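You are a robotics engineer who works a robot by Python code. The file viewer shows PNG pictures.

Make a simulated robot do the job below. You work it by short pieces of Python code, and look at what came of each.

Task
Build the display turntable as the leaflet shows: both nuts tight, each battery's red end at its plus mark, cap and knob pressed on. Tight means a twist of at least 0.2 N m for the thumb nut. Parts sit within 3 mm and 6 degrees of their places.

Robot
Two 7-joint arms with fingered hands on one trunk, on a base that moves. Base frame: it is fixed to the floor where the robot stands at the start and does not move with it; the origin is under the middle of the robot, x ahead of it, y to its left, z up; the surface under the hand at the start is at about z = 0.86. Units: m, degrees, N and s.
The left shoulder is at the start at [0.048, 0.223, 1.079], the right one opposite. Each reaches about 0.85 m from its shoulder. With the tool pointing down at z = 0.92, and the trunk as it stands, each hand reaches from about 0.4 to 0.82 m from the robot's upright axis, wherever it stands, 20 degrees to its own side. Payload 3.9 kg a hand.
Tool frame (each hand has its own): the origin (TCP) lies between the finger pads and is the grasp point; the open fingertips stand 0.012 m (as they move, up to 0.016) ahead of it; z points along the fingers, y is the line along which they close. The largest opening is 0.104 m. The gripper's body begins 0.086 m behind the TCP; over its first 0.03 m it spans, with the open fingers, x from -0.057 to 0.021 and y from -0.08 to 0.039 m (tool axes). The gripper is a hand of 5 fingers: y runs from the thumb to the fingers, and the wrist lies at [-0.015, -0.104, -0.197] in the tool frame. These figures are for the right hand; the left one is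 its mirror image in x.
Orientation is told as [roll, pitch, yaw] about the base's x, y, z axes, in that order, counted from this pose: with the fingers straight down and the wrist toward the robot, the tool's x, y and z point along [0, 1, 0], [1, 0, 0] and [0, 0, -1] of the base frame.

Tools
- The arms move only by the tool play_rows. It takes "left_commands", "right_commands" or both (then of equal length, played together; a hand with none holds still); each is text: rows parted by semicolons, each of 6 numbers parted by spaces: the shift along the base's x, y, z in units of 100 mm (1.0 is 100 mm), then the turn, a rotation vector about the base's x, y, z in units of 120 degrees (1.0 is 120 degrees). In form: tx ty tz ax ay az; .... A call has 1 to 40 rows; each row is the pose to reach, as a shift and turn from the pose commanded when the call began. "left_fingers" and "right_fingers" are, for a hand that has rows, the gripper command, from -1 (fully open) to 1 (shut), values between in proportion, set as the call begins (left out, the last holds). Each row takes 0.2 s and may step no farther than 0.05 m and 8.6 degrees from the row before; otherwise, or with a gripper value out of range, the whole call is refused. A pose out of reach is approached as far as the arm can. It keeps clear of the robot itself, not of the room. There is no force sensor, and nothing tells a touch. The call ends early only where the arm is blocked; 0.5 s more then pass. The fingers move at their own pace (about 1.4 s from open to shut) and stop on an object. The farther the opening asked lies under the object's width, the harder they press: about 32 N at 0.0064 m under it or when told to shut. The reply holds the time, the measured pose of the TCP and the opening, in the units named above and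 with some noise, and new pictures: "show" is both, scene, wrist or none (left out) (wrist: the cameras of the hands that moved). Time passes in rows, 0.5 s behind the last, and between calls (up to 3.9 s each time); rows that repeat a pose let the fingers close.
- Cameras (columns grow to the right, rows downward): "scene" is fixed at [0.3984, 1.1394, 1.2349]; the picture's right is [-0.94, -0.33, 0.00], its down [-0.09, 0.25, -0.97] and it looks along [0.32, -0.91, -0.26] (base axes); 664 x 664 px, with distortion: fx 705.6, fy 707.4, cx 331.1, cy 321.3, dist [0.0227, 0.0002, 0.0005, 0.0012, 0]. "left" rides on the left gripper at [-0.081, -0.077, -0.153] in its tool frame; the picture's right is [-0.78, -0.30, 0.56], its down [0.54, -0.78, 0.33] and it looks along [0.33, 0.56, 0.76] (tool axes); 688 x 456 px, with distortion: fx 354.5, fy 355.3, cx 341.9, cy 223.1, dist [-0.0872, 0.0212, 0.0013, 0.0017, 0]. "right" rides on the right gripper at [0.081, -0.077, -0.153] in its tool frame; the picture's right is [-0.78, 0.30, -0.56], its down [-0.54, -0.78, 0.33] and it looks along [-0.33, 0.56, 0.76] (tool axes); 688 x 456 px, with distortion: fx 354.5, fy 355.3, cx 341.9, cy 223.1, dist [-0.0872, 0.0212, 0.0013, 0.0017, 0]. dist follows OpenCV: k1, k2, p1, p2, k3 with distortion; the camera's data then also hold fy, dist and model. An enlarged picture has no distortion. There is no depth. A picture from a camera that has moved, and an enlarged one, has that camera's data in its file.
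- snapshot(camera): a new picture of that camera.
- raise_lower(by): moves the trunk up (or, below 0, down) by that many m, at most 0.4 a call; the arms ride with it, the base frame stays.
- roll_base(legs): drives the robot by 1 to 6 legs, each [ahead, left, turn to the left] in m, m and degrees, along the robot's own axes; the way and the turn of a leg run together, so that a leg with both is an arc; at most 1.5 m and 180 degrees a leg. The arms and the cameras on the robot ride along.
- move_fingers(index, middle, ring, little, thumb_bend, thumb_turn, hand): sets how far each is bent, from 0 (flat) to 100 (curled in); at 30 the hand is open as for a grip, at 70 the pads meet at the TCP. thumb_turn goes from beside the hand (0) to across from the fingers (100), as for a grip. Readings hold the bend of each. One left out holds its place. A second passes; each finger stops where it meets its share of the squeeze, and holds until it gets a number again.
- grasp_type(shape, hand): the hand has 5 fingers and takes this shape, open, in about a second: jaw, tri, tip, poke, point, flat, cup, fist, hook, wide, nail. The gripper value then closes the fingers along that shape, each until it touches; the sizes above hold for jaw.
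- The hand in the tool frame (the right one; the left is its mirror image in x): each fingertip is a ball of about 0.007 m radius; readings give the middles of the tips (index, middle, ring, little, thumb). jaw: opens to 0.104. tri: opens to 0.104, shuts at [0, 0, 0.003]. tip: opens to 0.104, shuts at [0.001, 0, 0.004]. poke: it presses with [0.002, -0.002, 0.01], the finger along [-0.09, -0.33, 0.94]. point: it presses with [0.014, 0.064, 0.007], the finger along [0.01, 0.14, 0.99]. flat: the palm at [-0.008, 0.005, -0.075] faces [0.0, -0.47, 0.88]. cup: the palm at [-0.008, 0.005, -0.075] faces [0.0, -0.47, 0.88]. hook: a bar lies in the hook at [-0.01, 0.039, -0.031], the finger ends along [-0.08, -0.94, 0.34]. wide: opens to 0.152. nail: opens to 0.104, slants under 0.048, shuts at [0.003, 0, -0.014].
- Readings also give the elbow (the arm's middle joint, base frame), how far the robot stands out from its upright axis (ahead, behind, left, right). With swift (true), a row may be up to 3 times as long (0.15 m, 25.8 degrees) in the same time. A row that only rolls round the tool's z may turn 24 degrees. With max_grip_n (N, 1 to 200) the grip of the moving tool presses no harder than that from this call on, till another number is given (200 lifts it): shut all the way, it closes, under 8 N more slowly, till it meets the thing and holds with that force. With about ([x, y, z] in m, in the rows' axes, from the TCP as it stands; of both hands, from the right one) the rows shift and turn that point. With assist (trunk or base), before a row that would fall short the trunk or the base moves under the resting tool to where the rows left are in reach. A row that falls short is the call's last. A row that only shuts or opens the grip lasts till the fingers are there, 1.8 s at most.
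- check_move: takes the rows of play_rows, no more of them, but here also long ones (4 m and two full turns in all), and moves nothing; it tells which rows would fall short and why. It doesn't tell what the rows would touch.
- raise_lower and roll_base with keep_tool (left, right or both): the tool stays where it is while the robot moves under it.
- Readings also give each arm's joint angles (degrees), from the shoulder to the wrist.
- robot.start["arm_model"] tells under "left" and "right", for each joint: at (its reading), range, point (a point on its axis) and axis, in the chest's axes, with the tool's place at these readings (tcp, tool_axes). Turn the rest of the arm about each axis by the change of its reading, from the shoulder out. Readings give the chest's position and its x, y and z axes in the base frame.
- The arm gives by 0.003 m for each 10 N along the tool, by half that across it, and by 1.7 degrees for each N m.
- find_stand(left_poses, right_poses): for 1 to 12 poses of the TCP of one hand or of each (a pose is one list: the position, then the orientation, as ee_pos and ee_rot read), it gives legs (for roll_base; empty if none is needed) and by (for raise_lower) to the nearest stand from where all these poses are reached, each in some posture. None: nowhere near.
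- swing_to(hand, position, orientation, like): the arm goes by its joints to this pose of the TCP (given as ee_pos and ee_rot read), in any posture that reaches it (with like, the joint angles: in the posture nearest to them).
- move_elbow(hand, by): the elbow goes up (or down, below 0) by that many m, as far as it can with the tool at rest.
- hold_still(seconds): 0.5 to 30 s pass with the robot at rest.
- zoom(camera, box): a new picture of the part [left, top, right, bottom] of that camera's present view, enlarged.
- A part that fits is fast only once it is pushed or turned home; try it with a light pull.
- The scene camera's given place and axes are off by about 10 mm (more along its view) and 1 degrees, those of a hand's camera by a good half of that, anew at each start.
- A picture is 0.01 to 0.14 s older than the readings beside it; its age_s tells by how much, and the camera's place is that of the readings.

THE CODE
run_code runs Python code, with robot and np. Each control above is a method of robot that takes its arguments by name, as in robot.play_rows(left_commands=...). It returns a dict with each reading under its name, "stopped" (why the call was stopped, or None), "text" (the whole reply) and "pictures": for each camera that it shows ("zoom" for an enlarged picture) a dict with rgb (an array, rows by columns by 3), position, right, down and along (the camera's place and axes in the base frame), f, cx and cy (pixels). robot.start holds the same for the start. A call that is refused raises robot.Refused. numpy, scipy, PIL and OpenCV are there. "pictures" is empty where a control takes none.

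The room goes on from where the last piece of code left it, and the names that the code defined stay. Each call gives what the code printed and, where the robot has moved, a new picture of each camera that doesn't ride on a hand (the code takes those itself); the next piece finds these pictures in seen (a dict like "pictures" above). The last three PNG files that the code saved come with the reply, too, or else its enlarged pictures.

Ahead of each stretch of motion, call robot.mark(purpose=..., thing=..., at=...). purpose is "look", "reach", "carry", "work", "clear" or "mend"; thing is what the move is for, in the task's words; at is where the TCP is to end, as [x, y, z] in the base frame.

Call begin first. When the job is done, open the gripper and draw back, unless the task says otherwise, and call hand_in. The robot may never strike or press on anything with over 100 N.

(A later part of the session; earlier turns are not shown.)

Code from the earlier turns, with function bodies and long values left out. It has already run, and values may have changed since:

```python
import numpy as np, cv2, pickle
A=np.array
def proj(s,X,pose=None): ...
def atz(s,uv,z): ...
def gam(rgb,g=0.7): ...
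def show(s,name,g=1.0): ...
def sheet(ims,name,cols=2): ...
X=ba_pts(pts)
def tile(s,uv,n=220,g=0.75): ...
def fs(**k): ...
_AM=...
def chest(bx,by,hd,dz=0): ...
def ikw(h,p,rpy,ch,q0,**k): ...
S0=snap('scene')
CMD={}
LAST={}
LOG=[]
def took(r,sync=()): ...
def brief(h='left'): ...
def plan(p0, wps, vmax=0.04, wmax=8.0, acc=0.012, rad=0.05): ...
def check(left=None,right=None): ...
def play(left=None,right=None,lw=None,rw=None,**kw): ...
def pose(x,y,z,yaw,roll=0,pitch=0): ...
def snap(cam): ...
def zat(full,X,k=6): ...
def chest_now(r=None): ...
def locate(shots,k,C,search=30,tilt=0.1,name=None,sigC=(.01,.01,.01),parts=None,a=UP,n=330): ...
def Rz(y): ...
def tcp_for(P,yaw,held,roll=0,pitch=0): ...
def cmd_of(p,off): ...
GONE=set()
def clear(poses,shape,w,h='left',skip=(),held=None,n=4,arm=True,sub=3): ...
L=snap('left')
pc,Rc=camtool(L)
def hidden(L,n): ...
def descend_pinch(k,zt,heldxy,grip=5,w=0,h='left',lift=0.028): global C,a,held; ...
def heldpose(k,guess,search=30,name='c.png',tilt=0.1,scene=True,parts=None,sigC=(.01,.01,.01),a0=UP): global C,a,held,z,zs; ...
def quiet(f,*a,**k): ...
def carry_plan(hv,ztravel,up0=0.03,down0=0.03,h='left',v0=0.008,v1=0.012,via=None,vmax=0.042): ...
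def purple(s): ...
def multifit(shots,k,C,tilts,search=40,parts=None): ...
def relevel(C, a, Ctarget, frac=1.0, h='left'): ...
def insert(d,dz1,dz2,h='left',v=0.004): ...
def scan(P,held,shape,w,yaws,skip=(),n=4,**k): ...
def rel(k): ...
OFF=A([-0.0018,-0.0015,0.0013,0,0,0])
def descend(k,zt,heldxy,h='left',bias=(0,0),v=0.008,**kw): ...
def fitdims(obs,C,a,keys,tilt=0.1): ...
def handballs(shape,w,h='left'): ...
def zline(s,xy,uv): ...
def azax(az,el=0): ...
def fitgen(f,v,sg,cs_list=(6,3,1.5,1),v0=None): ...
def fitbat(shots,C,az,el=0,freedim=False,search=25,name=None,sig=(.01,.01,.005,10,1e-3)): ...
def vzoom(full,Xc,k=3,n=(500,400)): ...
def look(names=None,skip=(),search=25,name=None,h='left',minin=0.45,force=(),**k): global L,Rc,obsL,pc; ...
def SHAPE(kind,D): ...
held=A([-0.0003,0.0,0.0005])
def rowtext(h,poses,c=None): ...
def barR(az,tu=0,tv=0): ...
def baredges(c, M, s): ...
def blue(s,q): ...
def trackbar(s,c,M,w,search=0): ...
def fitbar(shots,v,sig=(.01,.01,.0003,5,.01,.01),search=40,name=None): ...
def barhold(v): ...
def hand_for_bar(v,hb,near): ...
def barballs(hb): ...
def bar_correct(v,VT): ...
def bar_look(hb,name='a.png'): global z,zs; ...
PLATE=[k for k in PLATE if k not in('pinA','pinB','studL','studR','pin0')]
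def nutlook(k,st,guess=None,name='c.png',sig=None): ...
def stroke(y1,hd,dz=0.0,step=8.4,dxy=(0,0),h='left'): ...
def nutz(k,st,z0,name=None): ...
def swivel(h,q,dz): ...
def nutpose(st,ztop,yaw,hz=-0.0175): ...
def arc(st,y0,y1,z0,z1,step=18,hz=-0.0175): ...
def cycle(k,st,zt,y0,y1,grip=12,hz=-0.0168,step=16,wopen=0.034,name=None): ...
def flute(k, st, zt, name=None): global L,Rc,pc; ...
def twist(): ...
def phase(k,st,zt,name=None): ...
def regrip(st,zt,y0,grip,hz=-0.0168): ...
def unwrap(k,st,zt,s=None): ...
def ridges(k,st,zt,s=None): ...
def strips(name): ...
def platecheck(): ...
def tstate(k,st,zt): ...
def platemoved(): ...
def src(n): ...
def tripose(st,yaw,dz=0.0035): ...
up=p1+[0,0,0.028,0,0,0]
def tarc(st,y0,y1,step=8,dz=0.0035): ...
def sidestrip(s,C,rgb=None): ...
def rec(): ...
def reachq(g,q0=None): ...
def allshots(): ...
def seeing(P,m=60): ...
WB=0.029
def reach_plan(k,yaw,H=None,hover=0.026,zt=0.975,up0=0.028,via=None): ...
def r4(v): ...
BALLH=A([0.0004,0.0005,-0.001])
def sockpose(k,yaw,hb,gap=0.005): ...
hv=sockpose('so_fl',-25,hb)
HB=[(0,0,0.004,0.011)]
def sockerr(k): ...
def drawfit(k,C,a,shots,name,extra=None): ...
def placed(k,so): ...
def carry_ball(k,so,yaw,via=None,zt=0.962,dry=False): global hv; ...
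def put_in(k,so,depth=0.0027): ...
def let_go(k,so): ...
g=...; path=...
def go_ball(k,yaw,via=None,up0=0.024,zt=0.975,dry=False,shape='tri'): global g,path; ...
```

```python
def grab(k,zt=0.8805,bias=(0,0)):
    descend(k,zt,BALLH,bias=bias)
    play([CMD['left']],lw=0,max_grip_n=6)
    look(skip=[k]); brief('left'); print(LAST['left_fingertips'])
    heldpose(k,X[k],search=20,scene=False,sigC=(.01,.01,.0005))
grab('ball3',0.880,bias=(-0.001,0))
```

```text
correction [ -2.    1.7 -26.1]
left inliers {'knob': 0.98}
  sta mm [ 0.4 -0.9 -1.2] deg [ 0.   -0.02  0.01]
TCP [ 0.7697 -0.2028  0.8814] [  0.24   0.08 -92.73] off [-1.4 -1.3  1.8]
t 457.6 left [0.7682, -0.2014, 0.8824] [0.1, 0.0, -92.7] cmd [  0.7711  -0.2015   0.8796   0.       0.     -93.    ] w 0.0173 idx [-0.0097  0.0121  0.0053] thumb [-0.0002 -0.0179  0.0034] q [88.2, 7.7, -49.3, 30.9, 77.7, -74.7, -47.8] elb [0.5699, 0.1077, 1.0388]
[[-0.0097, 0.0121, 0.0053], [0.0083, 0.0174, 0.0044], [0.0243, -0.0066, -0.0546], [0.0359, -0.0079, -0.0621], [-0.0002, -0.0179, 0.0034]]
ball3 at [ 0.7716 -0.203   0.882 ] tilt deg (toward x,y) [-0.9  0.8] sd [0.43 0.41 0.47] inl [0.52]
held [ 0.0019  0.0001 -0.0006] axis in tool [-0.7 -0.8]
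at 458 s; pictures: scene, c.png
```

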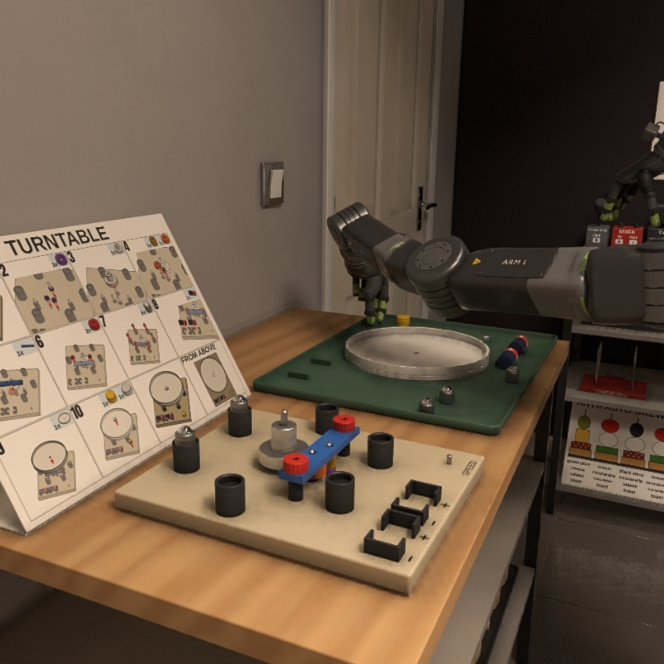

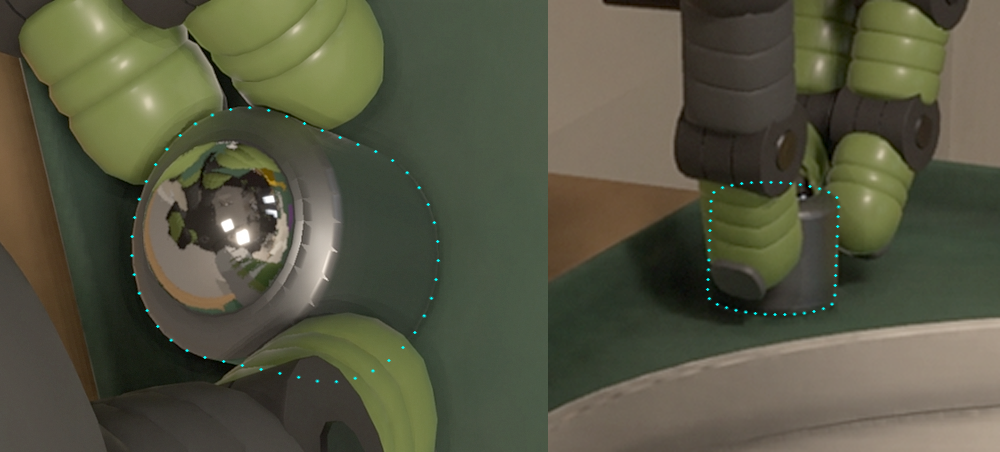

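```python
carry_ball('ball3','so_l',-20,zt=0.975)
```

```text
ik err 0.0 mm; joint margins [ 79.  24.  72.  26.  34.  29. 123.] end q [ 68. 122. -75.  80. 130. -52. -40.] elbow z min 1.015
clear mm: pin0 15.6@18, wall_far 19.5@0, floor 24.4@0, hub 30.5@18
every row is in reach 25
left inliers {'pin0': 0.52, 'so_ln': 0.91, 'so_l': 0.49, 'so_fl': 0.67, 'so_fr': 0.69}
  sta mm [1.4 0.8 0.4] deg [-0.01 -0.09  0.08]
TCP [0.6862 0.5875 0.934 ] [  0.27   0.26 -19.91] off [-0.1 -1.1  1.3]
t 463.9 left [0.685, 0.5867, 0.9341] [0.2, 0.2, -19.9] cmd [  0.6862   0.5885   0.9326   0.       0.     -20.    ] w 0.0131 idx [-0.0091  0.0111  0.0045] thumb [-0.001  -0.0156  0.0031] q [74.3, 121.9, -74.3, 81.1, 123.1, -56.0, -35.9] elb [0.2975, 0.5675, 1.1413]
ball3 at [0.6881 0.5904 0.9339] tilt deg (toward x,y) [-0.6 -1.3] sd [0.21 0.13 0.15] inl [0.44, 0.45]
held [0.0034 0.0008 0.    ] axis in tool [-1.1 -0.4]
bottom vs socket mm [3.3 2.3 3.9]
at 464 s; pictures: scene, c.png
```

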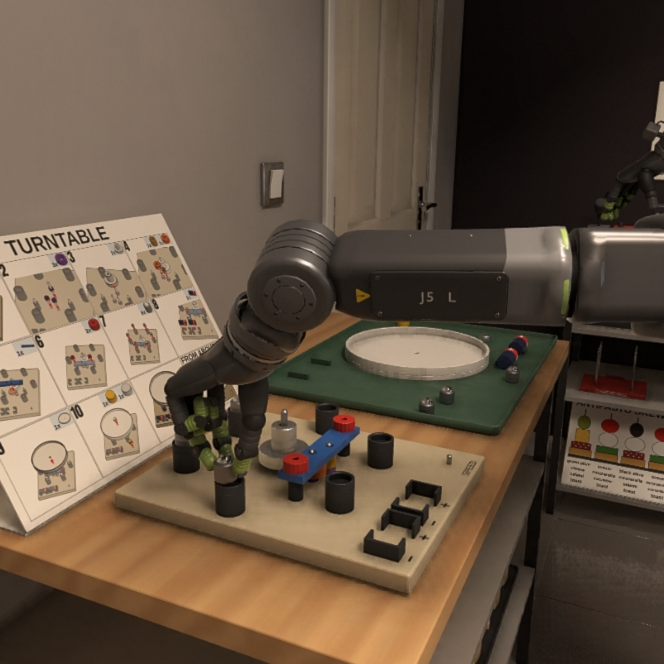

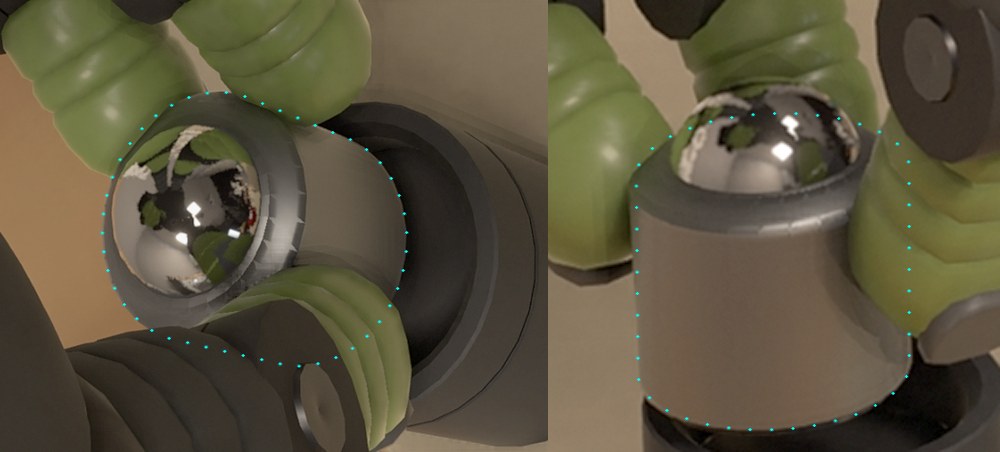

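```python
def put_in(k,so,depth=0.0027,bias=(0,0)):
    e=sockerr(so); c=CMD['left'].copy(); d=-e[:2]+bias
    play(plan(c,[(c+[d[0],d[1],-0.0012,0,0,0],0.004,0.001),(c+[d[0],d[1],-e[2]-depth,0,0,0],0.0035)],acc=0.004)); brief(); print(LAST['left_fingertips'])
    Lq=snap('left'); zq=zat(S0,X[so],6)
    sheet([gam(zat(Lq,X[so]+[0,0,.008],5)['rgb']),gam(up(tile(zq,proj(zq,X[so]+[0,0,.004]),226),2)['rgb'])],'a.png')
put_in('ball3','so_l',bias=(0.0003,0))
```

```text
t 464.8 left [0.6828, 0.5864, 0.9285] [-0.3, -0.2, -19.8] cmd [  0.6832   0.5862   0.926    0.       0.     -20.    ] w 0.0131 idx [-0.0091  0.0111  0.0045] thumb [-0.001  -0.0156  0.0031] q [75.3, 122.4, -76.1, 82.1, 123.6, -54.8, -36.2] elb [0.2928, 0.5691, 1.1418]
[[-0.0091, 0.0111, 0.0045], [0.0088, 0.0141, 0.0043], [0.026, -0.0041, -0.0655], [0.0353, -0.0047, -0.0705], [-0.001, -0.0156, 0.0031]]
at 465 s; pictures: scene, a.png
```

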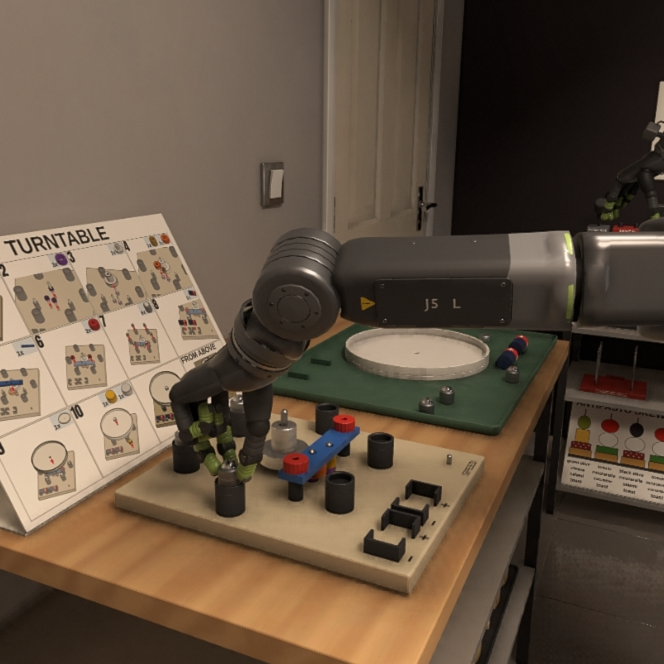

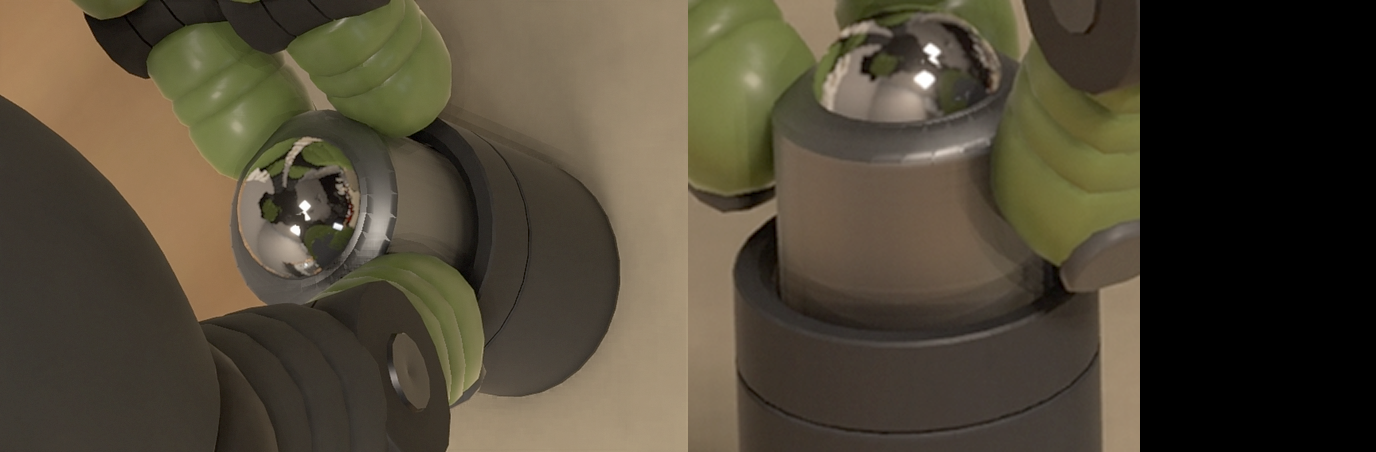

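```python
let_go('ball3','so_l')
zh=zat(S0,A([0.513,0.553,0.89]),5.5); show(zh,'a.png',0.6)
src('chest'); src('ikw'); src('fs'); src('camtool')
AS=allshots()
print([(a,b,c,list(np.round(d,2))) for a,b,c,d,s in seeing(A([0.513,0.553,0.89]),20)[:8]])
```

```text
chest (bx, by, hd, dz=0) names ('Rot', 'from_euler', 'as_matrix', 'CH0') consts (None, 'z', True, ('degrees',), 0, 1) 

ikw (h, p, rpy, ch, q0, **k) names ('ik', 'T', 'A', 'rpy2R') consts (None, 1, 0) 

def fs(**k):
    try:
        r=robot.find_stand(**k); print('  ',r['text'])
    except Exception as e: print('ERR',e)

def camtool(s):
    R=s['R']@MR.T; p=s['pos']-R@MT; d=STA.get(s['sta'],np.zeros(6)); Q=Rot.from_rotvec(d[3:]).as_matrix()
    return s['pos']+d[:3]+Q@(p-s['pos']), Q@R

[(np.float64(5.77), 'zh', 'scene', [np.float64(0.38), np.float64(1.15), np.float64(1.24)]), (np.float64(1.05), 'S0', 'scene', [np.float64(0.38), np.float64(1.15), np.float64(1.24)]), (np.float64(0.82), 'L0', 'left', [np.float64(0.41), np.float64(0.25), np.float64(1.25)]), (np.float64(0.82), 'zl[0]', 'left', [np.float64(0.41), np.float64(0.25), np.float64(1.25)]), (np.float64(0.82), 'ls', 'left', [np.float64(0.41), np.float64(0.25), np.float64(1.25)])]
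at 466 s; pictures: scene, c.png, a.png
```

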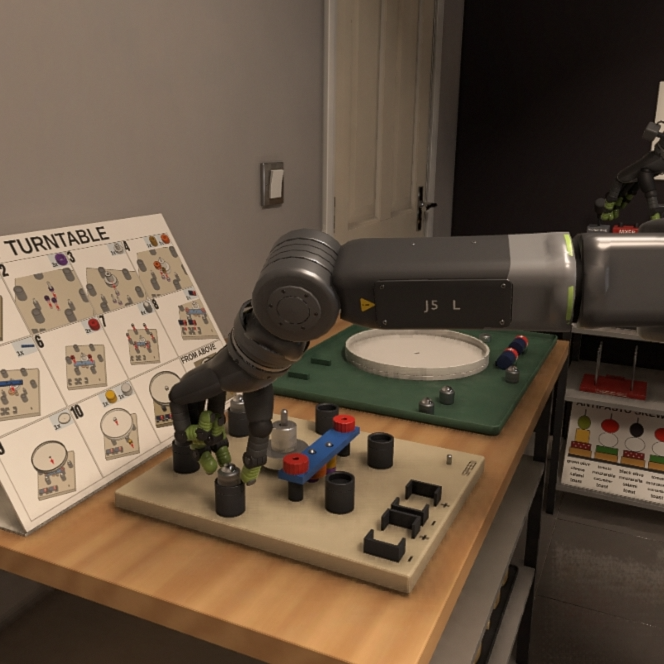

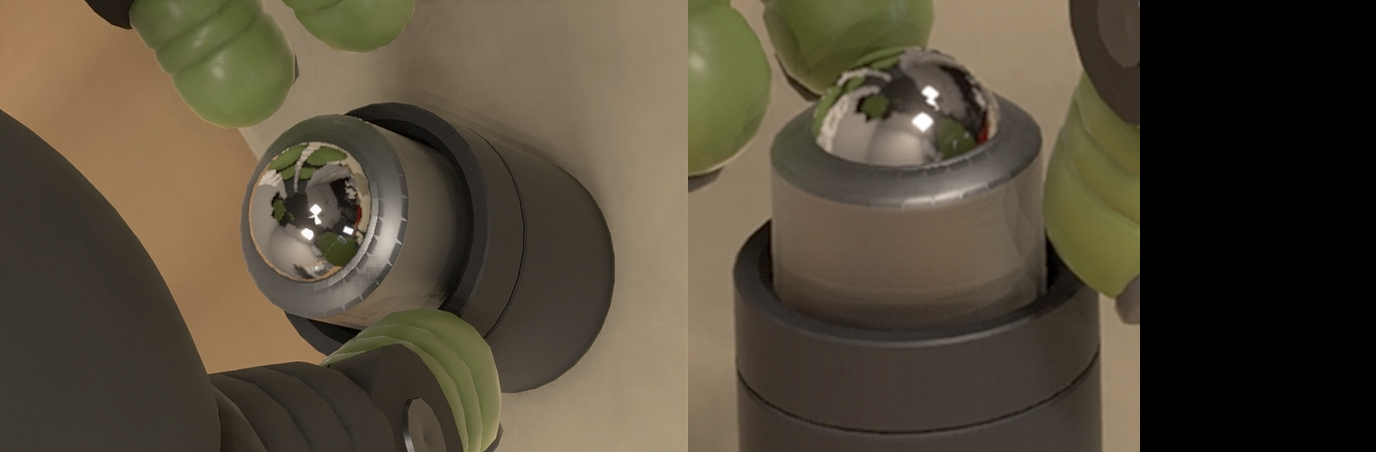

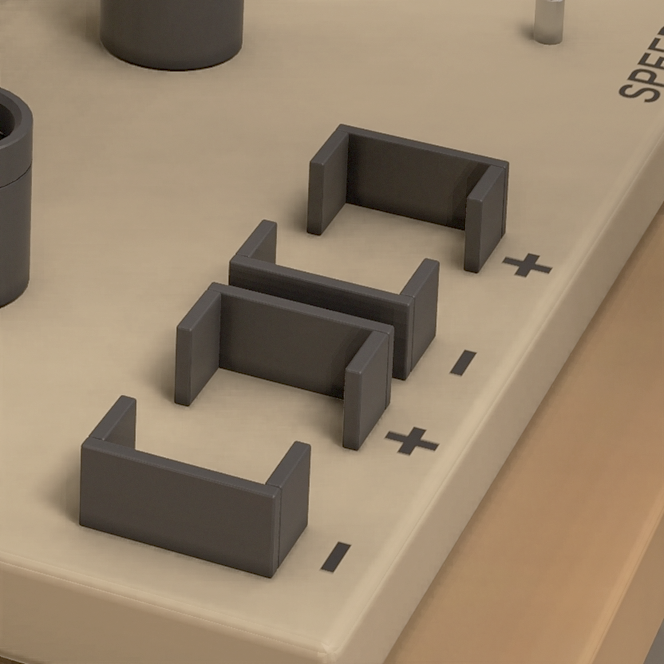

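```python
pts=dict(A1=(79,525),A2=(272,577),A3=(308,527),B1=(175,402),B2=(188,406),B3=(343,445),B4=(357,450),C2=(405,379),C3=(436,338),D1=(307,232),D2=(319,236),D3=(464,268),D4=(478,272),D5=(504,234))
u84=A([np.cos(np.radians(83.9)),np.sin(np.radians(83.9)),0]); v84=A([u84[1],-u84[0],0])
for k,uv in pts.items():
    P=atz(zh,uv,0.882); d=P-X['pin0']; print(k,np.round(P[:2],4),'along %.1f across %.1f'%(d@u84*1000,d@v84*1000))
P=atz(zh,(272,577),0.882)
for h in (0.014,0.015,0.016,0.017): print(h,proj(zh,P+[0,0,h]))
```

```text
A1 [0.5403 0.6128] along 117.0 across -146.5
A2 [0.5074 0.6158] along 116.5 across -179.5
A3 [0.5054 0.6002] along 100.7 across -179.8
B1 [0.5358 0.5715] along 75.4 across -146.5
B2 [0.5334 0.572 ] along 75.6 across -149.0
B3 [0.5057 0.5744] along 75.1 across -176.8
B4 [0.5031 0.5751] along 75.5 across -179.4
C2 [0.5005 0.5501] along 50.4 across -179.4
C3 [0.4983 0.5347] along 34.8 across -179.9
D1 [0.5288 0.5059] along 9.5 across -146.5
D2 [0.5264 0.5066] along 9.9 across -149.0
D3 [0.4987 0.5086] along 8.9 across -176.8
D4 [0.496  0.5091] along 9.1 across -179.5
D5 [0.4943 0.4934] along -6.6 across -179.5
0.014 [275.3187 498.7735]
0.015 [275.5572 493.1512]
0.016 [275.7959 487.5242]
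0.017 [276.0349 481.8925]
at 466 s; pictures: none, as the robot has not moved
```

```python
X['H1']=np.r_[(X['pin0']+0.08805*u84-0.163*v84)[:2],0.882]; X['H2']=np.r_[(X['pin0']+0.0219*u84-0.163*v84)[:2],0.882]; print(X['H1'],X['H2'])
print([k for k in X if 'bat' in k], chest(0.12,0.0795,-30.1)[0], chest_now()[0])
RP=0.1238
def plat(c,z,rot,h):
    s=1 if h=='left' else -1; a_=np.radians(rot+90*s); return pose(c[0]+RP*np.cos(a_),c[1]+RP*np.sin(a_),z,rot-90*s)
TASKL=dict(ball4=pose(.5654,.2322,.881,-22),ball5=pose(.548,.173,.881,-40),ball6=pose(.468,.042,.881,-92),so_r=pose(.662,.374,.93,-20),so_ln=pose(.586,.545,.93,-65),so_rn=pose(.575,.437,.93,-65),
  bat1=pose(.484,-.036,.881,-6),bat2=pose(.4745,-.125,.881,-6),H1=pose(*X['H1'][:2],.90,-6),H2=pose(*X['H2'][:2],.90,-6),
  pp=plat(X['platter'],.883,0,'left'),pq=plat(X['pin0'],.96,8,'left'))
TASKR=dict(pp=plat(X['platter'],.883,-8,'right'),pq=plat(X['pin0'],.96,8,'right'),cap=pose(.54,-.179,.86,30),knob=pose(.7156,-.2353,.88,20),pin0=pose(.6735,.481,.95,40),kpin=pose(.502,.409,.90,50))
SEEDS={'left':[[62,135,-69,126,91,-37,26],[68,107,-63,73,116,-59,-31],[84,40,-49,51,97,-95,-69],[50,40,-50,90,60,-70,30]]}
print(LAST['right_joint angles'],_AM['right']['rng'].T)
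print(robot.start['arm_model']['left'].keys() if isinstance(robot.start['arm_model']['left'],dict) else type(robot.start['arm_model']['left']))
print(LOG[0]['left_joint angles'],LOG[0]['right_joint angles'], robot.start['left_joint angles'],robot.start['right_joint angles'])
```

```text
[0.5208 0.5858 0.882 ] [0.5138 0.52   0.882 ]
['bat1', 'bat2'] [0.1275 0.0798 1.0836] [0.1287 0.0766 1.0806]
[113.8, 77.0, -65.0, 118.7, -96.2, 100.3, -132.0] [[ -66.  -23. -147.    2. -164. -115. -172.]
 [ 170.  147.  147.  144.  164.  115.  172.]]
dict_keys(['at', 'range', 'point', 'axis', 'slides', 'tcp', 'tool_axes'])
[85.9, 52.2, -27.7, 106.7, 67.1, -115.3, 33.7] [112.0, 25.7, -61.8, 87.7, -111.7, 106.1, -126.2] [85.8, 52.3, -27.7, 106.8, 67.1, -115.3, 33.6] [112.0, 25.8, -61.8, 87.7, -111.8, 106.0, -126.2]
at 466 s; pictures: none, as the robot has not moved
```

```python
import time
SD=[[62,135,-69,126,91,-37,26],[68,107,-63,73,116,-59,-31],[84,40,-49,51,97,-95,-69],[60,40,-50,90,60,-70,30]]
def bestq(h,g,ch,seeds=SD):
    best=(-999,None)
    for s in seeds:
        q,e,pts=ikw(h,g[:3],g[3:],ch,A(s,float),it=25,marg=0); m=_AM[h]['rng']; mg=np.minimum(q-m[:,0],m[:,1]-q)
        sc=mg.min() if e<0.002 else -e*1000
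        if pts[3][2]<0.98: sc=min(sc,-1)
        if sc>best[0]: best=(sc,q,pts,mg.argmin()+1)
    return best
t0=time.time()
for st in [(0.13,0.23,0),(0.08,0.22,0),(0.06,0.18,-10),(0.10,0.22,-10),(0.03,0.10,-20)]:
    ch=chest(*st); print(st)
    print('  L',' '.join('%s %.0f/J%d'%(k,*(lambda b:(b[0],b[3]))(bestq('left',g,ch))) for k,g in TASKL.items()))
    print('  R',' '.join('%s %.0f/J%d'%(k,*(lambda b:(b[0],b[3]))(bestq('right',g,ch))) for k,g in TASKR.items()))
print(time.time()-t0)
print(bestq('right',TASKR['pp'],chest(0.13,0.23,0))[1],bestq('left',TASKL['pq'],chest(0.13,0.23,0))[1])
```

```text
(0.13, 0.23, 0)
  L ball4 23/J4 ball5 28/J4 ball6 23/J2 so_r 34/J6 so_ln 38/J6 so_rn 31/J4 bat1 -54/J2 bat2 -214/J2 H1 11/J4 H2 4/J4 pp 25/J2 pq 17/J6
  R pp 27/J6 pq 16/J2 cap 31/J4 knob 48/J6 pin0 4/J2 kpin 23/J2
(0.08, 0.22, 0)
  L ball4 28/J6 ball5 35/J6 ball6 24/J2 so_r 37/J6 so_ln 34/J6 so_rn 37/J6 bat1 -22/J2 bat2 -195/J2 H1 21/J4 H2 14/J4 pp 21/J2 pq 13/J6
  R pp 24/J6 pq -24/J2 cap 38/J4 knob 47/J6 pin0 -82/J2 kpin 22/J2
(0.06, 0.18, -10)
  L ball4 24/J4 ball5 27/J4 ball6 41/J4 so_r 38/J6 so_ln 36/J6 so_rn 41/J6 bat1 12/J6 bat2 0/J2 H1 24/J4 H2 15/J4 pp 39/J6 pq 9/J6
  R pp 23/J6 pq -150/J2 cap 45/J4 knob 37/J4 pin0 -344/J2 kpin 4/J2
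(0.1, 0.22, -10)
  L ball4 19/J4 ball5 23/J4 ball6 36/J2 so_r 33/J4 so_ln 43/J4 so_rn 31/J4 bat1 8/J2 bat2 -95/J2 H1 12/J4 H2 4/J4 pp 39/J2 pq 16/J6
  R pp 22/J6 pq -97/J2 cap 42/J4 knob 46/J6 pin0 -116/J2 kpin 11/J2
(0.03, 0.1, -20)
  L ball4 19/J4 ball5 20/J4 ball6 28/J4 so_r 45/J4 so_ln 35/J6 so_rn 43/J6 bat1 9/J6 bat2 10/J6 H1 26/J2 H2 25/J2 pp 38/J6 pq -28/J6
  R pp -9/J4 pq -355/J2 cap 47/J6 knob -21/J4 pin0 -546/J2 kpin -244/J2
1.903656005859375
[ 77.4157  64.7213 -59.815   76.3163 114.1328 -87.8223 -71.2744] [ 88.0721  55.8545 -57.0326  65.8619 110.3405 -98.3473 -67.0876]
at 466 s; pictures: none, as the robot has not moved
```

```python
KA=['ball4','ball5','ball6','so_r','so_ln','so_rn','bat1','bat2','H1','H2']
fs(left_poses=[list(map(float,TASKL[k])) for k in KA])
res=[]
for bx in (0.02,0.045,0.07):
  for by in (0.08,0.12,0.16):
    for hd in (-30,-22,-15):
        ch=chest(bx,by,hd); m={k:bestq('left',TASKL[k],ch)[0] for k in KA}; res.append((min(m.values()),bx,by,hd,min(m,key=m.get),{k:round(v) for k,v in m.items()}))
for r in sorted(res,key=lambda r:-r[0])[:8]: print(r)
print({k:v for k,v in LAST.items() if 'base' in k or 'stand' in k or 'robot' in k})
```

```text
legs: []
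by: 0.1
(np.float64(11.57261566443485), 0.02, 0.12, -15, 'bat1', {'ball4': 25, 'ball5': 27, 'ball6': 37, 'so_r': 43, 'so_ln': 30, 'so_rn': 40, 'bat1': 12, 'bat2': 13, 'H1': 35, 'H2': 27})
(np.float64(11.320592687011057), 0.02, 0.08, -15, 'bat1', {'ball4': 25, 'ball5': 26, 'ball6': 33, 'so_r': 44, 'so_ln': 25, 'so_rn': 37, 'bat1': 11, 'bat2': 12, 'H1': 35, 'H2': 33})
(np.float64(10.584669274319877), 0.02, 0.16, -15, 'bat2', {'ball4': 27, 'ball5': 29, 'ball6': 42, 'so_r': 41, 'so_ln': 34, 'so_rn': 41, 'bat1': 12, 'bat2': 11, 'H1': 32, 'H2': 22})
(np.float64(10.035365891142936), 0.045, 0.16, -15, 'bat2', {'ball4': 21, 'ball5': 24, 'ball6': 37, 'so_r': 41, 'so_ln': 37, 'so_rn': 44, 'bat1': 11, 'bat2': 10, 'H1': 28, 'H2': 18})
(np.float64(9.944570660570221), 0.045, 0.12, -15, 'bat1', {'ball4': 20, 'ball5': 22, 'ball6': 32, 'so_r': 43, 'so_ln': 33, 'so_rn': 43, 'bat1': 10, 'bat2': 11, 'H1': 31, 'H2': 23})
(np.float64(9.826109698063462), 0.045, 0.08, -15, 'bat1', {'ball4': 19, 'ball5': 20, 'ball6': 28, 'so_r': 45, 'so_ln': 28, 'so_rn': 40, 'bat1': 10, 'bat2': 10, 'H1': 31, 'H2': 29})
(np.float64(9.535391522099474), 0.02, 0.16, -22, 'bat1', {'ball4': 21, 'ball5': 23, 'ball6': 35, 'so_r': 43, 'so_ln': 38, 'so_rn': 46, 'bat1': 10, 'bat2': 12, 'H1': 25, 'H2': 19})
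(np.float64(9.145514324476792), 0.02, 0.12, -22, 'bat1', {'ball4': 20, 'ball5': 21, 'ball6': 31, 'so_r': 45, 'so_ln': 35, 'so_rn': 44, 'bat1': 9, 'bat2': 10, 'H1': 24, 'H2': 24})
{'robot x, y, heading': [0.1199, 0.0795, -30.1], 'stands out': [0.487, 0.417, 0.786, 0.608]}
at 466 s; pictures: scene
```

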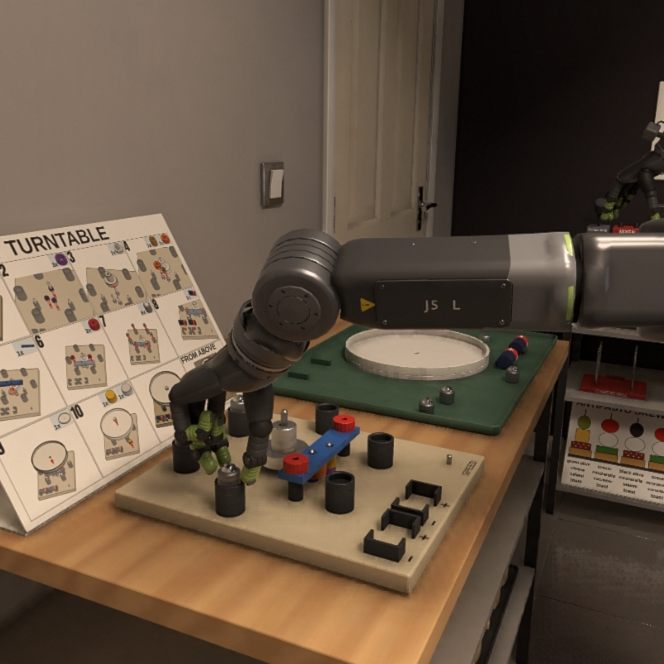

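```python
c=CMD['left'].copy(); p_up=c+[0,0,0.05,0,0,0]
robot.mark(purpose='clear',thing='ball roller',at=r4(p_up))
play(plan(c,[(p_up,0.02)]))
robot.mark(purpose='reach',thing='ball roller',at=r4(X['ball4']))
r=took(robot.roll_base(legs=[[-0.100,0.019,15]],keep_tool='both'))
print(r['text'][:1500])
```

```text
time_s: 470.3
left_ee_pos: [0.6816, 0.5852, 0.9778]
left_ee_rot: [0.2, -0.4, -19.9]
left_gripper_width: 0.0287
left_shape: tri
left_bend: [59.0, 58.0, 95.0, 96.0, 59.0, 100.0]
left_fingertips: [[-0.009, 0.0214, 0.0037], [0.0087, 0.0218, 0.0045], [0.0249, -0.0078, -0.0559], [0.0361, -0.0081, -0.0622], [0.0, -0.0217, 0.0032]]
left_joint angles: [70.7, 74.1, -30.4, 67.7, 80.8, -81.7, -18.1]
left_elbow: [0.3144, 0.6136, 1.0436]
right_ee_pos: [0.2959, -0.44, 1.0817]
right_ee_rot: [0.3, 0.1, -40.1]
right_gripper_width: 0.1035
right_shape: jaw
right_bend: [30.0, 30.0, 30.0, 30.0, 30.0, 97.0]
right_fingertips: [[0.0066, 0.0577, 0.0025], [-0.0106, 0.0591, 0.0031], [-0.0284, 0.0593, 0.0005], [-0.0431, 0.057, -0.0192], [0.0007, -0.0596, 0.0016]]
right_joint angles: [111.2, 86.9, -63.4, 108.6, -102.9, 100.9, -140.0]
right_elbow: [-0.0342, -0.4143, 1.0911]
trunk travel left (down, up): [-0.197, 0.195]
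robot x, y, heading: [0.0358, 0.1354, -15.3]
stands out: [0.568, 0.416, 0.672, 0.612]
chest position: [0.0438, 0.1329, 1.0794]
chest axes: [[0.9562, -0.2591, -0.1364], [0.2615, 0.9652, -0.0002], [0.1317, -0.0354, 0.9907]]
at 470 s; pictures: scene
```

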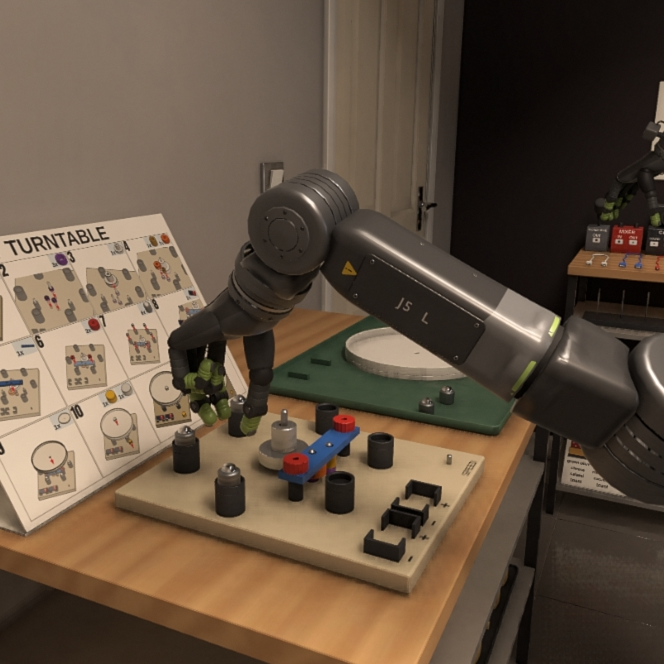

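```python
def go_ball(k,yaw,via=None,up0=0.024,zt=0.975,dry=False,shape='tri'):
    global g,path
    if up0: path,g=reach_plan(k,yaw,up0=up0,via=via,zt=zt)
    else:
        g=tcp_for(X[k]-OFF[:3],yaw,BALLH); hv=g+[0,0,.026,0,0,0]; c=CMD['left']; b2=hv+(c-hv)*0.1; b2[2]=zt
        path=plan(c,(via or [])+[(b2,0.042,0.04),(hv+[0,0,.02,0,0,0],0.025,0.012),(hv,0.014)])
    m=clear(path[1:],shape,0.030,skip=()); t=check(np.r_[path,[g]]); print(t,len(path))
    if dry or m<0.002 or 'every row is in reach' not in t: print('NOT PLAYED'); return
    robot.mark(purpose='reach',thing='ball roller',at=r4(g))
    play(path,lw=WB)
    look(force=[k],name='b.png'); rel(k); brief('left')
    sheet([gam(zat(L,X[k],2.5)['rgb'],0.6)],'a.png',1)
for y in (-10,-16,-22):
    g=tcp_for(X['ball4'],y,BALLH); print(y,quiet(clear,[g,g],'tri',WB,arm=False,skip=('ball4','floor'),n=3,sub=1)[1])
go_ball('ball4',-16,up0=0)
```

```text
-10 clear mm: floor 4.4@0, wall_left 8.3@0, ball5 41.6@0
-16 clear mm: floor 4.4@0, wall_left 10.4@0, ball5 39.3@0
-22 clear mm: floor 4.4@0, wall_left 8.2@0, ball5 37.0@0
ik err 0.0 mm; joint margins [ 98.  70. 102.  22.  83.  19. 121.] end q [ 66.  54. -45. 122.  53. -93.  51.] elbow z min 0.980
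clear mm: ball4 8.2@11, pin0 17.0@2, wall_left 23.0@11, floor 29.1@11
every row is in reach 13
left inliers {'ball4': 0.89, 'ball5': 0.84}
  sta mm [-0.  -0.2 -0.2] deg [ 0.02  0.06 -0.05]
TCP [0.5654 0.232  0.9066] [  0.1   -0.43 -16.07] off [-1.1 -1.4  0.9]
ball4 in tool mm [ 0.1 -0.3 24.6]
t 474.1 left [0.5647, 0.2328, 0.9074] [0.1, -0.6, -16.0] cmd [  0.5666   0.2334   0.9057   0.       0.     -16.    ] w 0.0287 idx [-0.009   0.0214  0.0037] thumb [ 0.     -0.0217  0.0032] q [64.5, 53.9, -44.0, 123.6, 51.5, -93.4, 51.5] elb [0.3784, 0.5392, 0.9789]
at 474 s; pictures: scene, b.png, a.png
```

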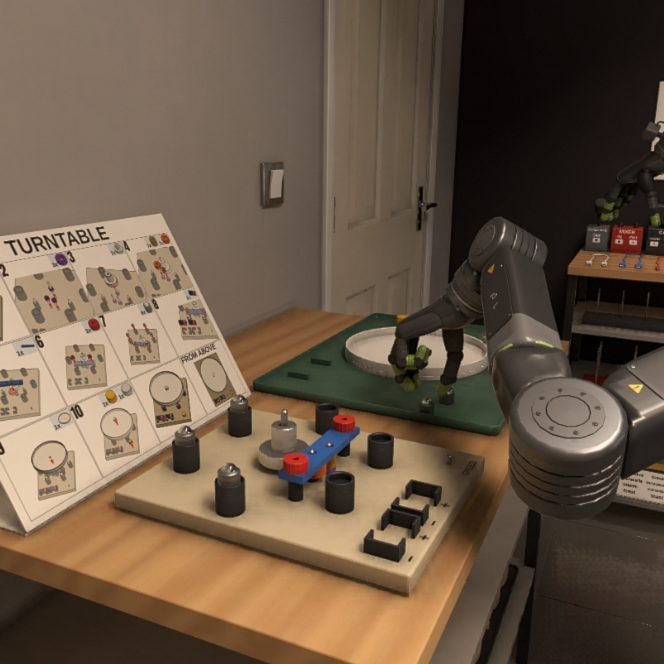

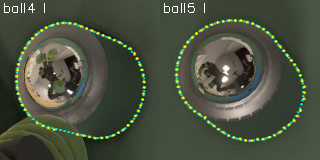

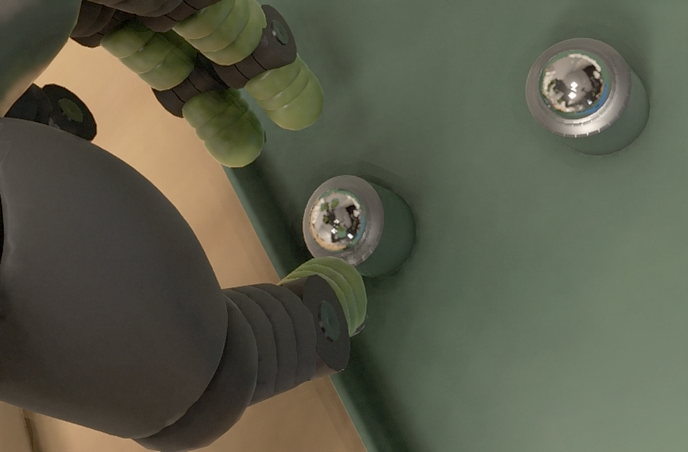

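```python
r=took(robot.move_elbow(hand='left',by=0.10)); brief('left')
look(force=['ball4']); rel('ball4')
grab('ball4',0.8800)
```

```text
t 475.6 left [0.5634, 0.2327, 0.9073] [0.3, -0.4, -16.0] cmd [  0.5666   0.2334   0.9057   0.       0.     -16.    ] w 0.0287 idx [-0.009   0.0214  0.0037] thumb [ 0.     -0.0217  0.0032] q [98.1, 62.5, -84.0, 123.9, 60.5, -77.1, 63.1] elb [0.3767, 0.5666, 1.0769]
left inliers {'ball4': 0.89, 'ball5': 0.8}
  sta mm [ 0.7 -1.7  0.6] deg [-0.16 -0.04 -0.1 ]
TCP [0.5641 0.2324 0.9067] [  0.24  -0.31 -16.01] off [-2.5 -1.   1. ]
ball4 in tool mm [-0.   1.2 24.7]
correction [  0.7  -0.5 -26.7]
left inliers {'ball5': 0.88}
  sta mm [ 0.3 -0.5  0.1] deg [ 0.01 -0.01 -0.01]
TCP [0.5651 0.2319 0.881 ] [  0.33  -0.34 -16.03] off [-2.2 -1.   1.9]
t 478.1 left [0.5649, 0.2314, 0.8815] [0.3, -0.4, -16.0] cmd [  0.5673   0.2329   0.879    0.       0.     -16.    ] w 0.016 idx [-0.0091  0.0142  0.004 ] thumb [ 0.0006 -0.016   0.0034] q [96.0, 62.5, -87.0, 123.9, 56.5, -74.1, 64.9] elb [0.3779, 0.5631, 1.0693]
[[-0.0091, 0.0142, 0.004], [0.0082, 0.014, 0.0048], [0.0246, -0.0075, -0.0569], [0.0363, -0.008, -0.0639], [0.0006, -0.016, 0.0034]]
ball4 at [0.5651 0.2323 0.882 ] tilt deg (toward x,y) [-0.1  0.2] sd [0.52 0.31 0.45] inl [0.44]
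held [ 0.0004 -0.0001 -0.0011] axis in tool [0.5 0.2]
at 478 s; pictures: scene, c.png
```

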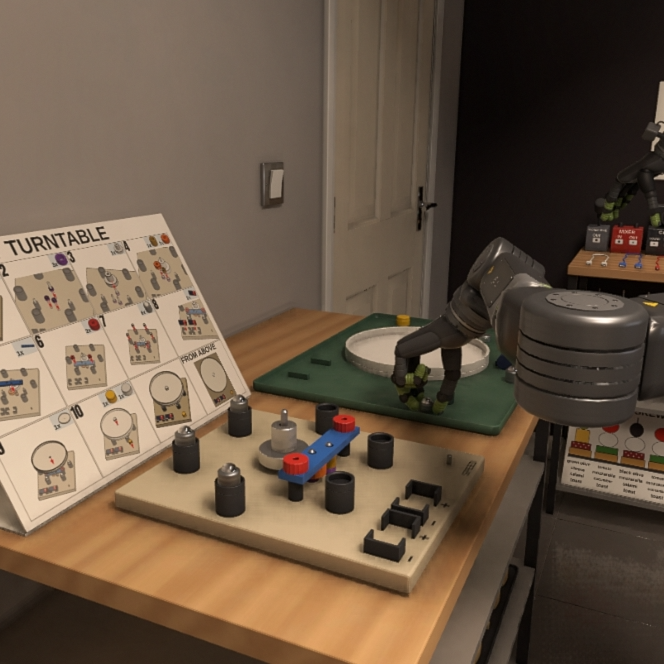

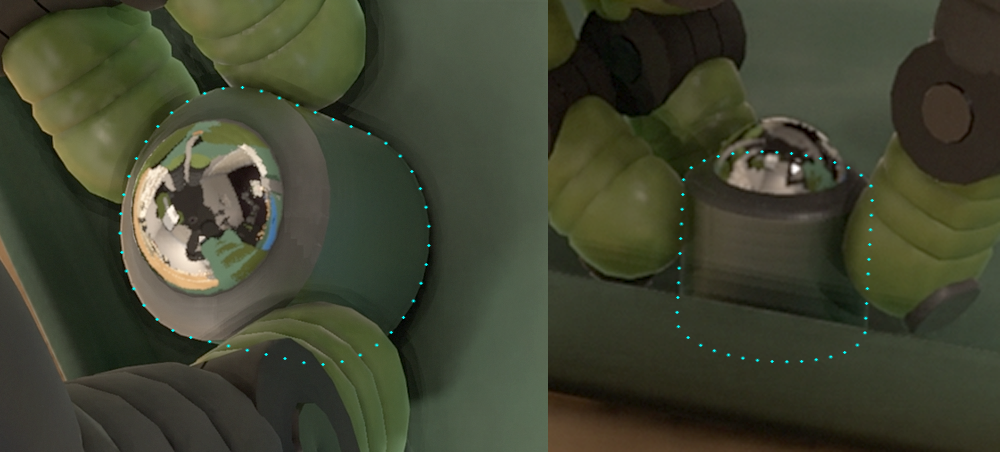

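```python
def carry_ball(k,so,yaw,via=None,zt=0.962,dry=False):
    global hv
    hb=A([held[0]+0.0006,held[1]+0.0004,held[2]]); hv=sockpose(so,yaw,hb,gap=0.0045)
    path=carry_plan(hv,zt,up0=0.026,down0=0.012,v0=0.012,v1=0.010,via=via)
    m=clear(path[1:],'tri',0.018,skip=(k,so),held=HB); t=check(path); print(t,len(path))
    if dry or m<0.003 or 'every row is in reach' not in t: print('NOT PLAYED'); return
    robot.mark(purpose='carry',thing='ball roller',at=r4(hv-[0,0,0.007,0,0,0]))
    play(path); GONE.add(k)
    look(names=PLATE+['pin0']); brief('left')
    heldpose(k,pc+Rc@hb,search=20); print('bottom vs socket mm',np.round(sockerr(so)*1000,1))
carry_ball('ball4','so_r',-10,zt=0.955)
```

```text
ik err 0.0 mm; joint margins [ 67.  75.  61.  22.  92.  38. 110.] end q [100.  72. -83. 100.  71. -68.  36.] elbow z min 1.079
clear mm: wall_left 20.0@0, floor 24.0@0, nut2 34.5@7, bridge 37.1@7
every row is in reach 9
left inliers {'so_r': 0.61}
  sta mm [ 0.4 -0.9 -0.4] deg [-0.13 -0.02 -0.04]
TCP [0.6616 0.374  0.9345] [ 0.27 -0.35 -9.97] off [-1.6 -0.2  2.3]
t 480.5 left [0.6605, 0.3758, 0.9348] [0.3, -0.4, -9.9] cmd [  0.6632   0.3743   0.9321   0.       0.     -10.    ] w 0.0151 idx [-0.0094  0.0128  0.004 ] thumb [-0.0004 -0.0151  0.0032] q [98.5, 72.4, -80.4, 102.0, 70.2, -69.5, 37.1] elb [0.333, 0.6043, 1.0759]
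ball4 at [0.6622 0.3738 0.9361] tilt deg (toward x,y) [-0.2  1. ] sd [0.2  0.14 0.15] inl [0.53, 0.42]
held [-0.0001  0.0006 -0.0016] axis in tool [ 1.2 -0. ]
bottom vs socket mm [ 0.3 -0.1  6. ]
at 481 s; pictures: scene, c.png
```

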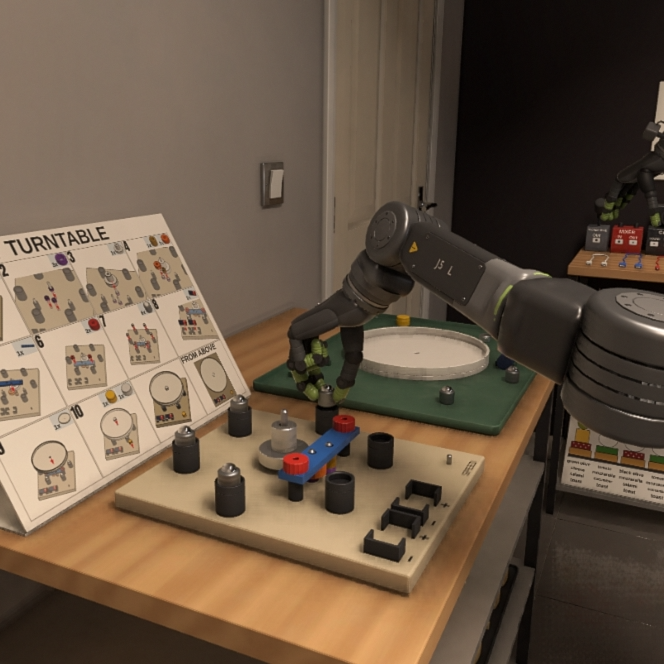

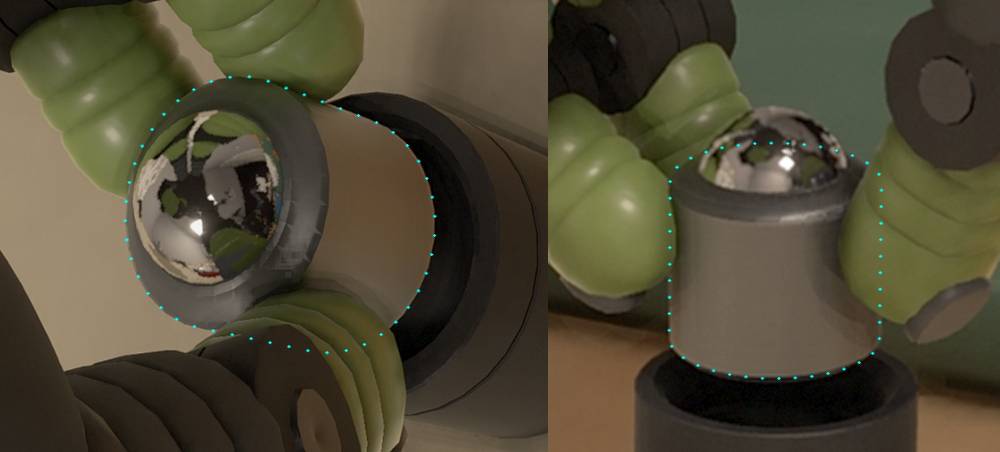

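```python
put_in('ball4','so_r',depth=0.0022)
```

```text
t 481.5 left [0.661, 0.3758, 0.9263] [0.3, -0.4, -9.9] cmd [  0.6629   0.3744   0.9239   0.       0.     -10.    ] w 0.0147 idx [-0.0094  0.0128  0.004 ] thumb [ 0.     -0.0151  0.0024] q [98.5, 72.7, -82.5, 102.1, 69.7, -67.6, 37.7] elb [0.3319, 0.6022, 1.0778]
[[-0.0094, 0.0128, 0.004], [0.0088, 0.0126, 0.0041], [0.0248, -0.0044, -0.0654], [0.0369, -0.0048, -0.0698], [0.0, -0.0151, 0.0024]]
at 481 s; pictures: scene, a.png
```

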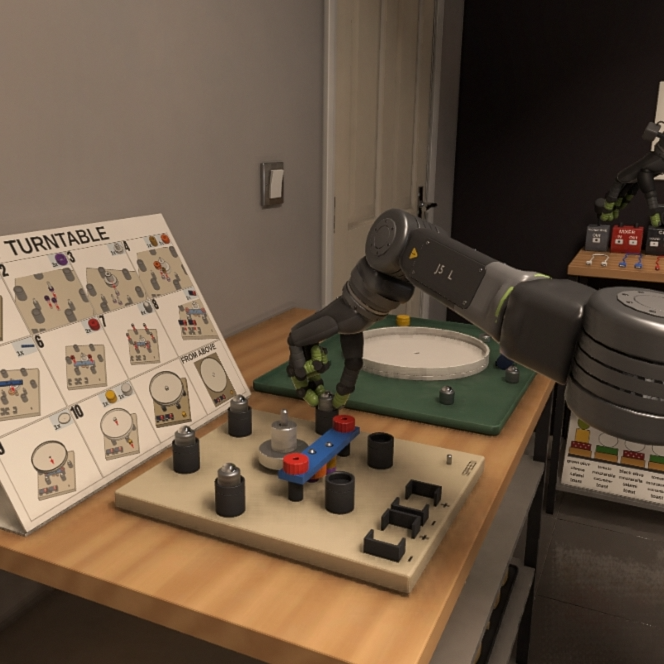

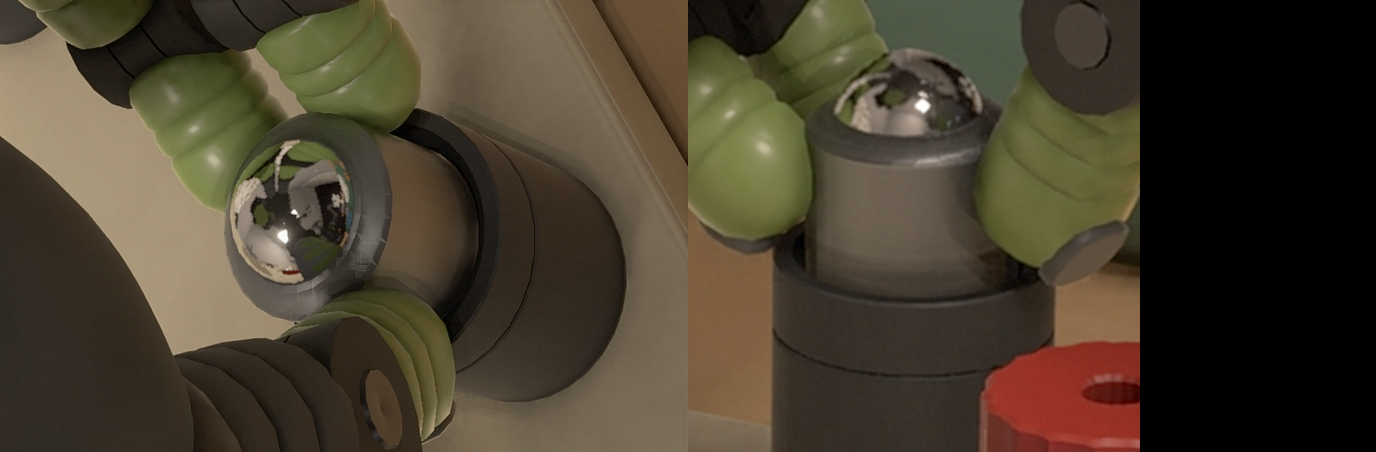

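```python
let_go('ball4','so_r')
for so in ('so_ln','so_rn'):
    for y in (-10,-40,-48,-56,-70):
        g=tcp_for(X[so]+[0,0,0.015],y,BALLH); print(so,y,quiet(clear,[g,g],'tri',WB,arm=False,skip=(so,'floor'),n=2,sub=1)[1])
go_ball('ball5',-35,zt=0.955)
```

```text
so_ln -10 clear mm: nut1 5.1@0, bridge 9.5@0
so_ln -40 clear mm: nut1 6.5@0, bridge 8.7@0
so_ln -48 clear mm: nut1 8.7@0, bridge 9.3@0
so_ln -56 clear mm: bridge 10.2@0, nut1 11.4@0
so_ln -70 clear mm: bridge 12.7@0, nut1 16.1@0
so_rn -10 clear mm: nut2 6.6@0, bridge 9.4@0
so_rn -40 clear mm: nut2 4.8@0, bridge 8.7@0
so_rn -48 clear mm: nut2 6.1@0, bridge 9.4@0
so_rn -56 clear mm: nut2 8.2@0, bridge 10.7@0
so_rn -70 clear mm: nut2 12.8@0, bridge 14.1@0
ik err 0.0 mm; joint margins [ 68.  76.  63.  23.  91.  42. 124.] end q [ 97.  56. -84. 121.  65. -69.  48.] elbow z min 1.077
clear mm: ball5 8.6@8, ball4 11.4@0, so_r 27.6@0, floor 29.1@8
every row is in reach 10
left inliers {'ball5': 0.78, 'ball6': 0.91}
  sta mm [ 0.4 -0.8  1.2] deg [-0.08  0.01  0.05]
TCP [0.547  0.173  0.9085] [  0.24  -0.4  -35.06] off [-2.  -1.3  2.8]
ball5 in tool mm [ 0.3  0.6 26.5]
t 485.2 left [0.5465, 0.1738, 0.9089] [0.3, -0.4, -35.1] cmd [  0.549    0.1744   0.9057   0.       0.     -35.    ] w 0.0289 idx [-0.0092  0.0214  0.0044] thumb [-0.0003 -0.0216  0.0035] q [99.2, 56.8, -85.5, 121.9, 65.8, -68.7, 49.5] elb [0.3989, 0.5412, 1.0823]
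at 485 s; pictures: scene, c.png, b.png, a.png
```

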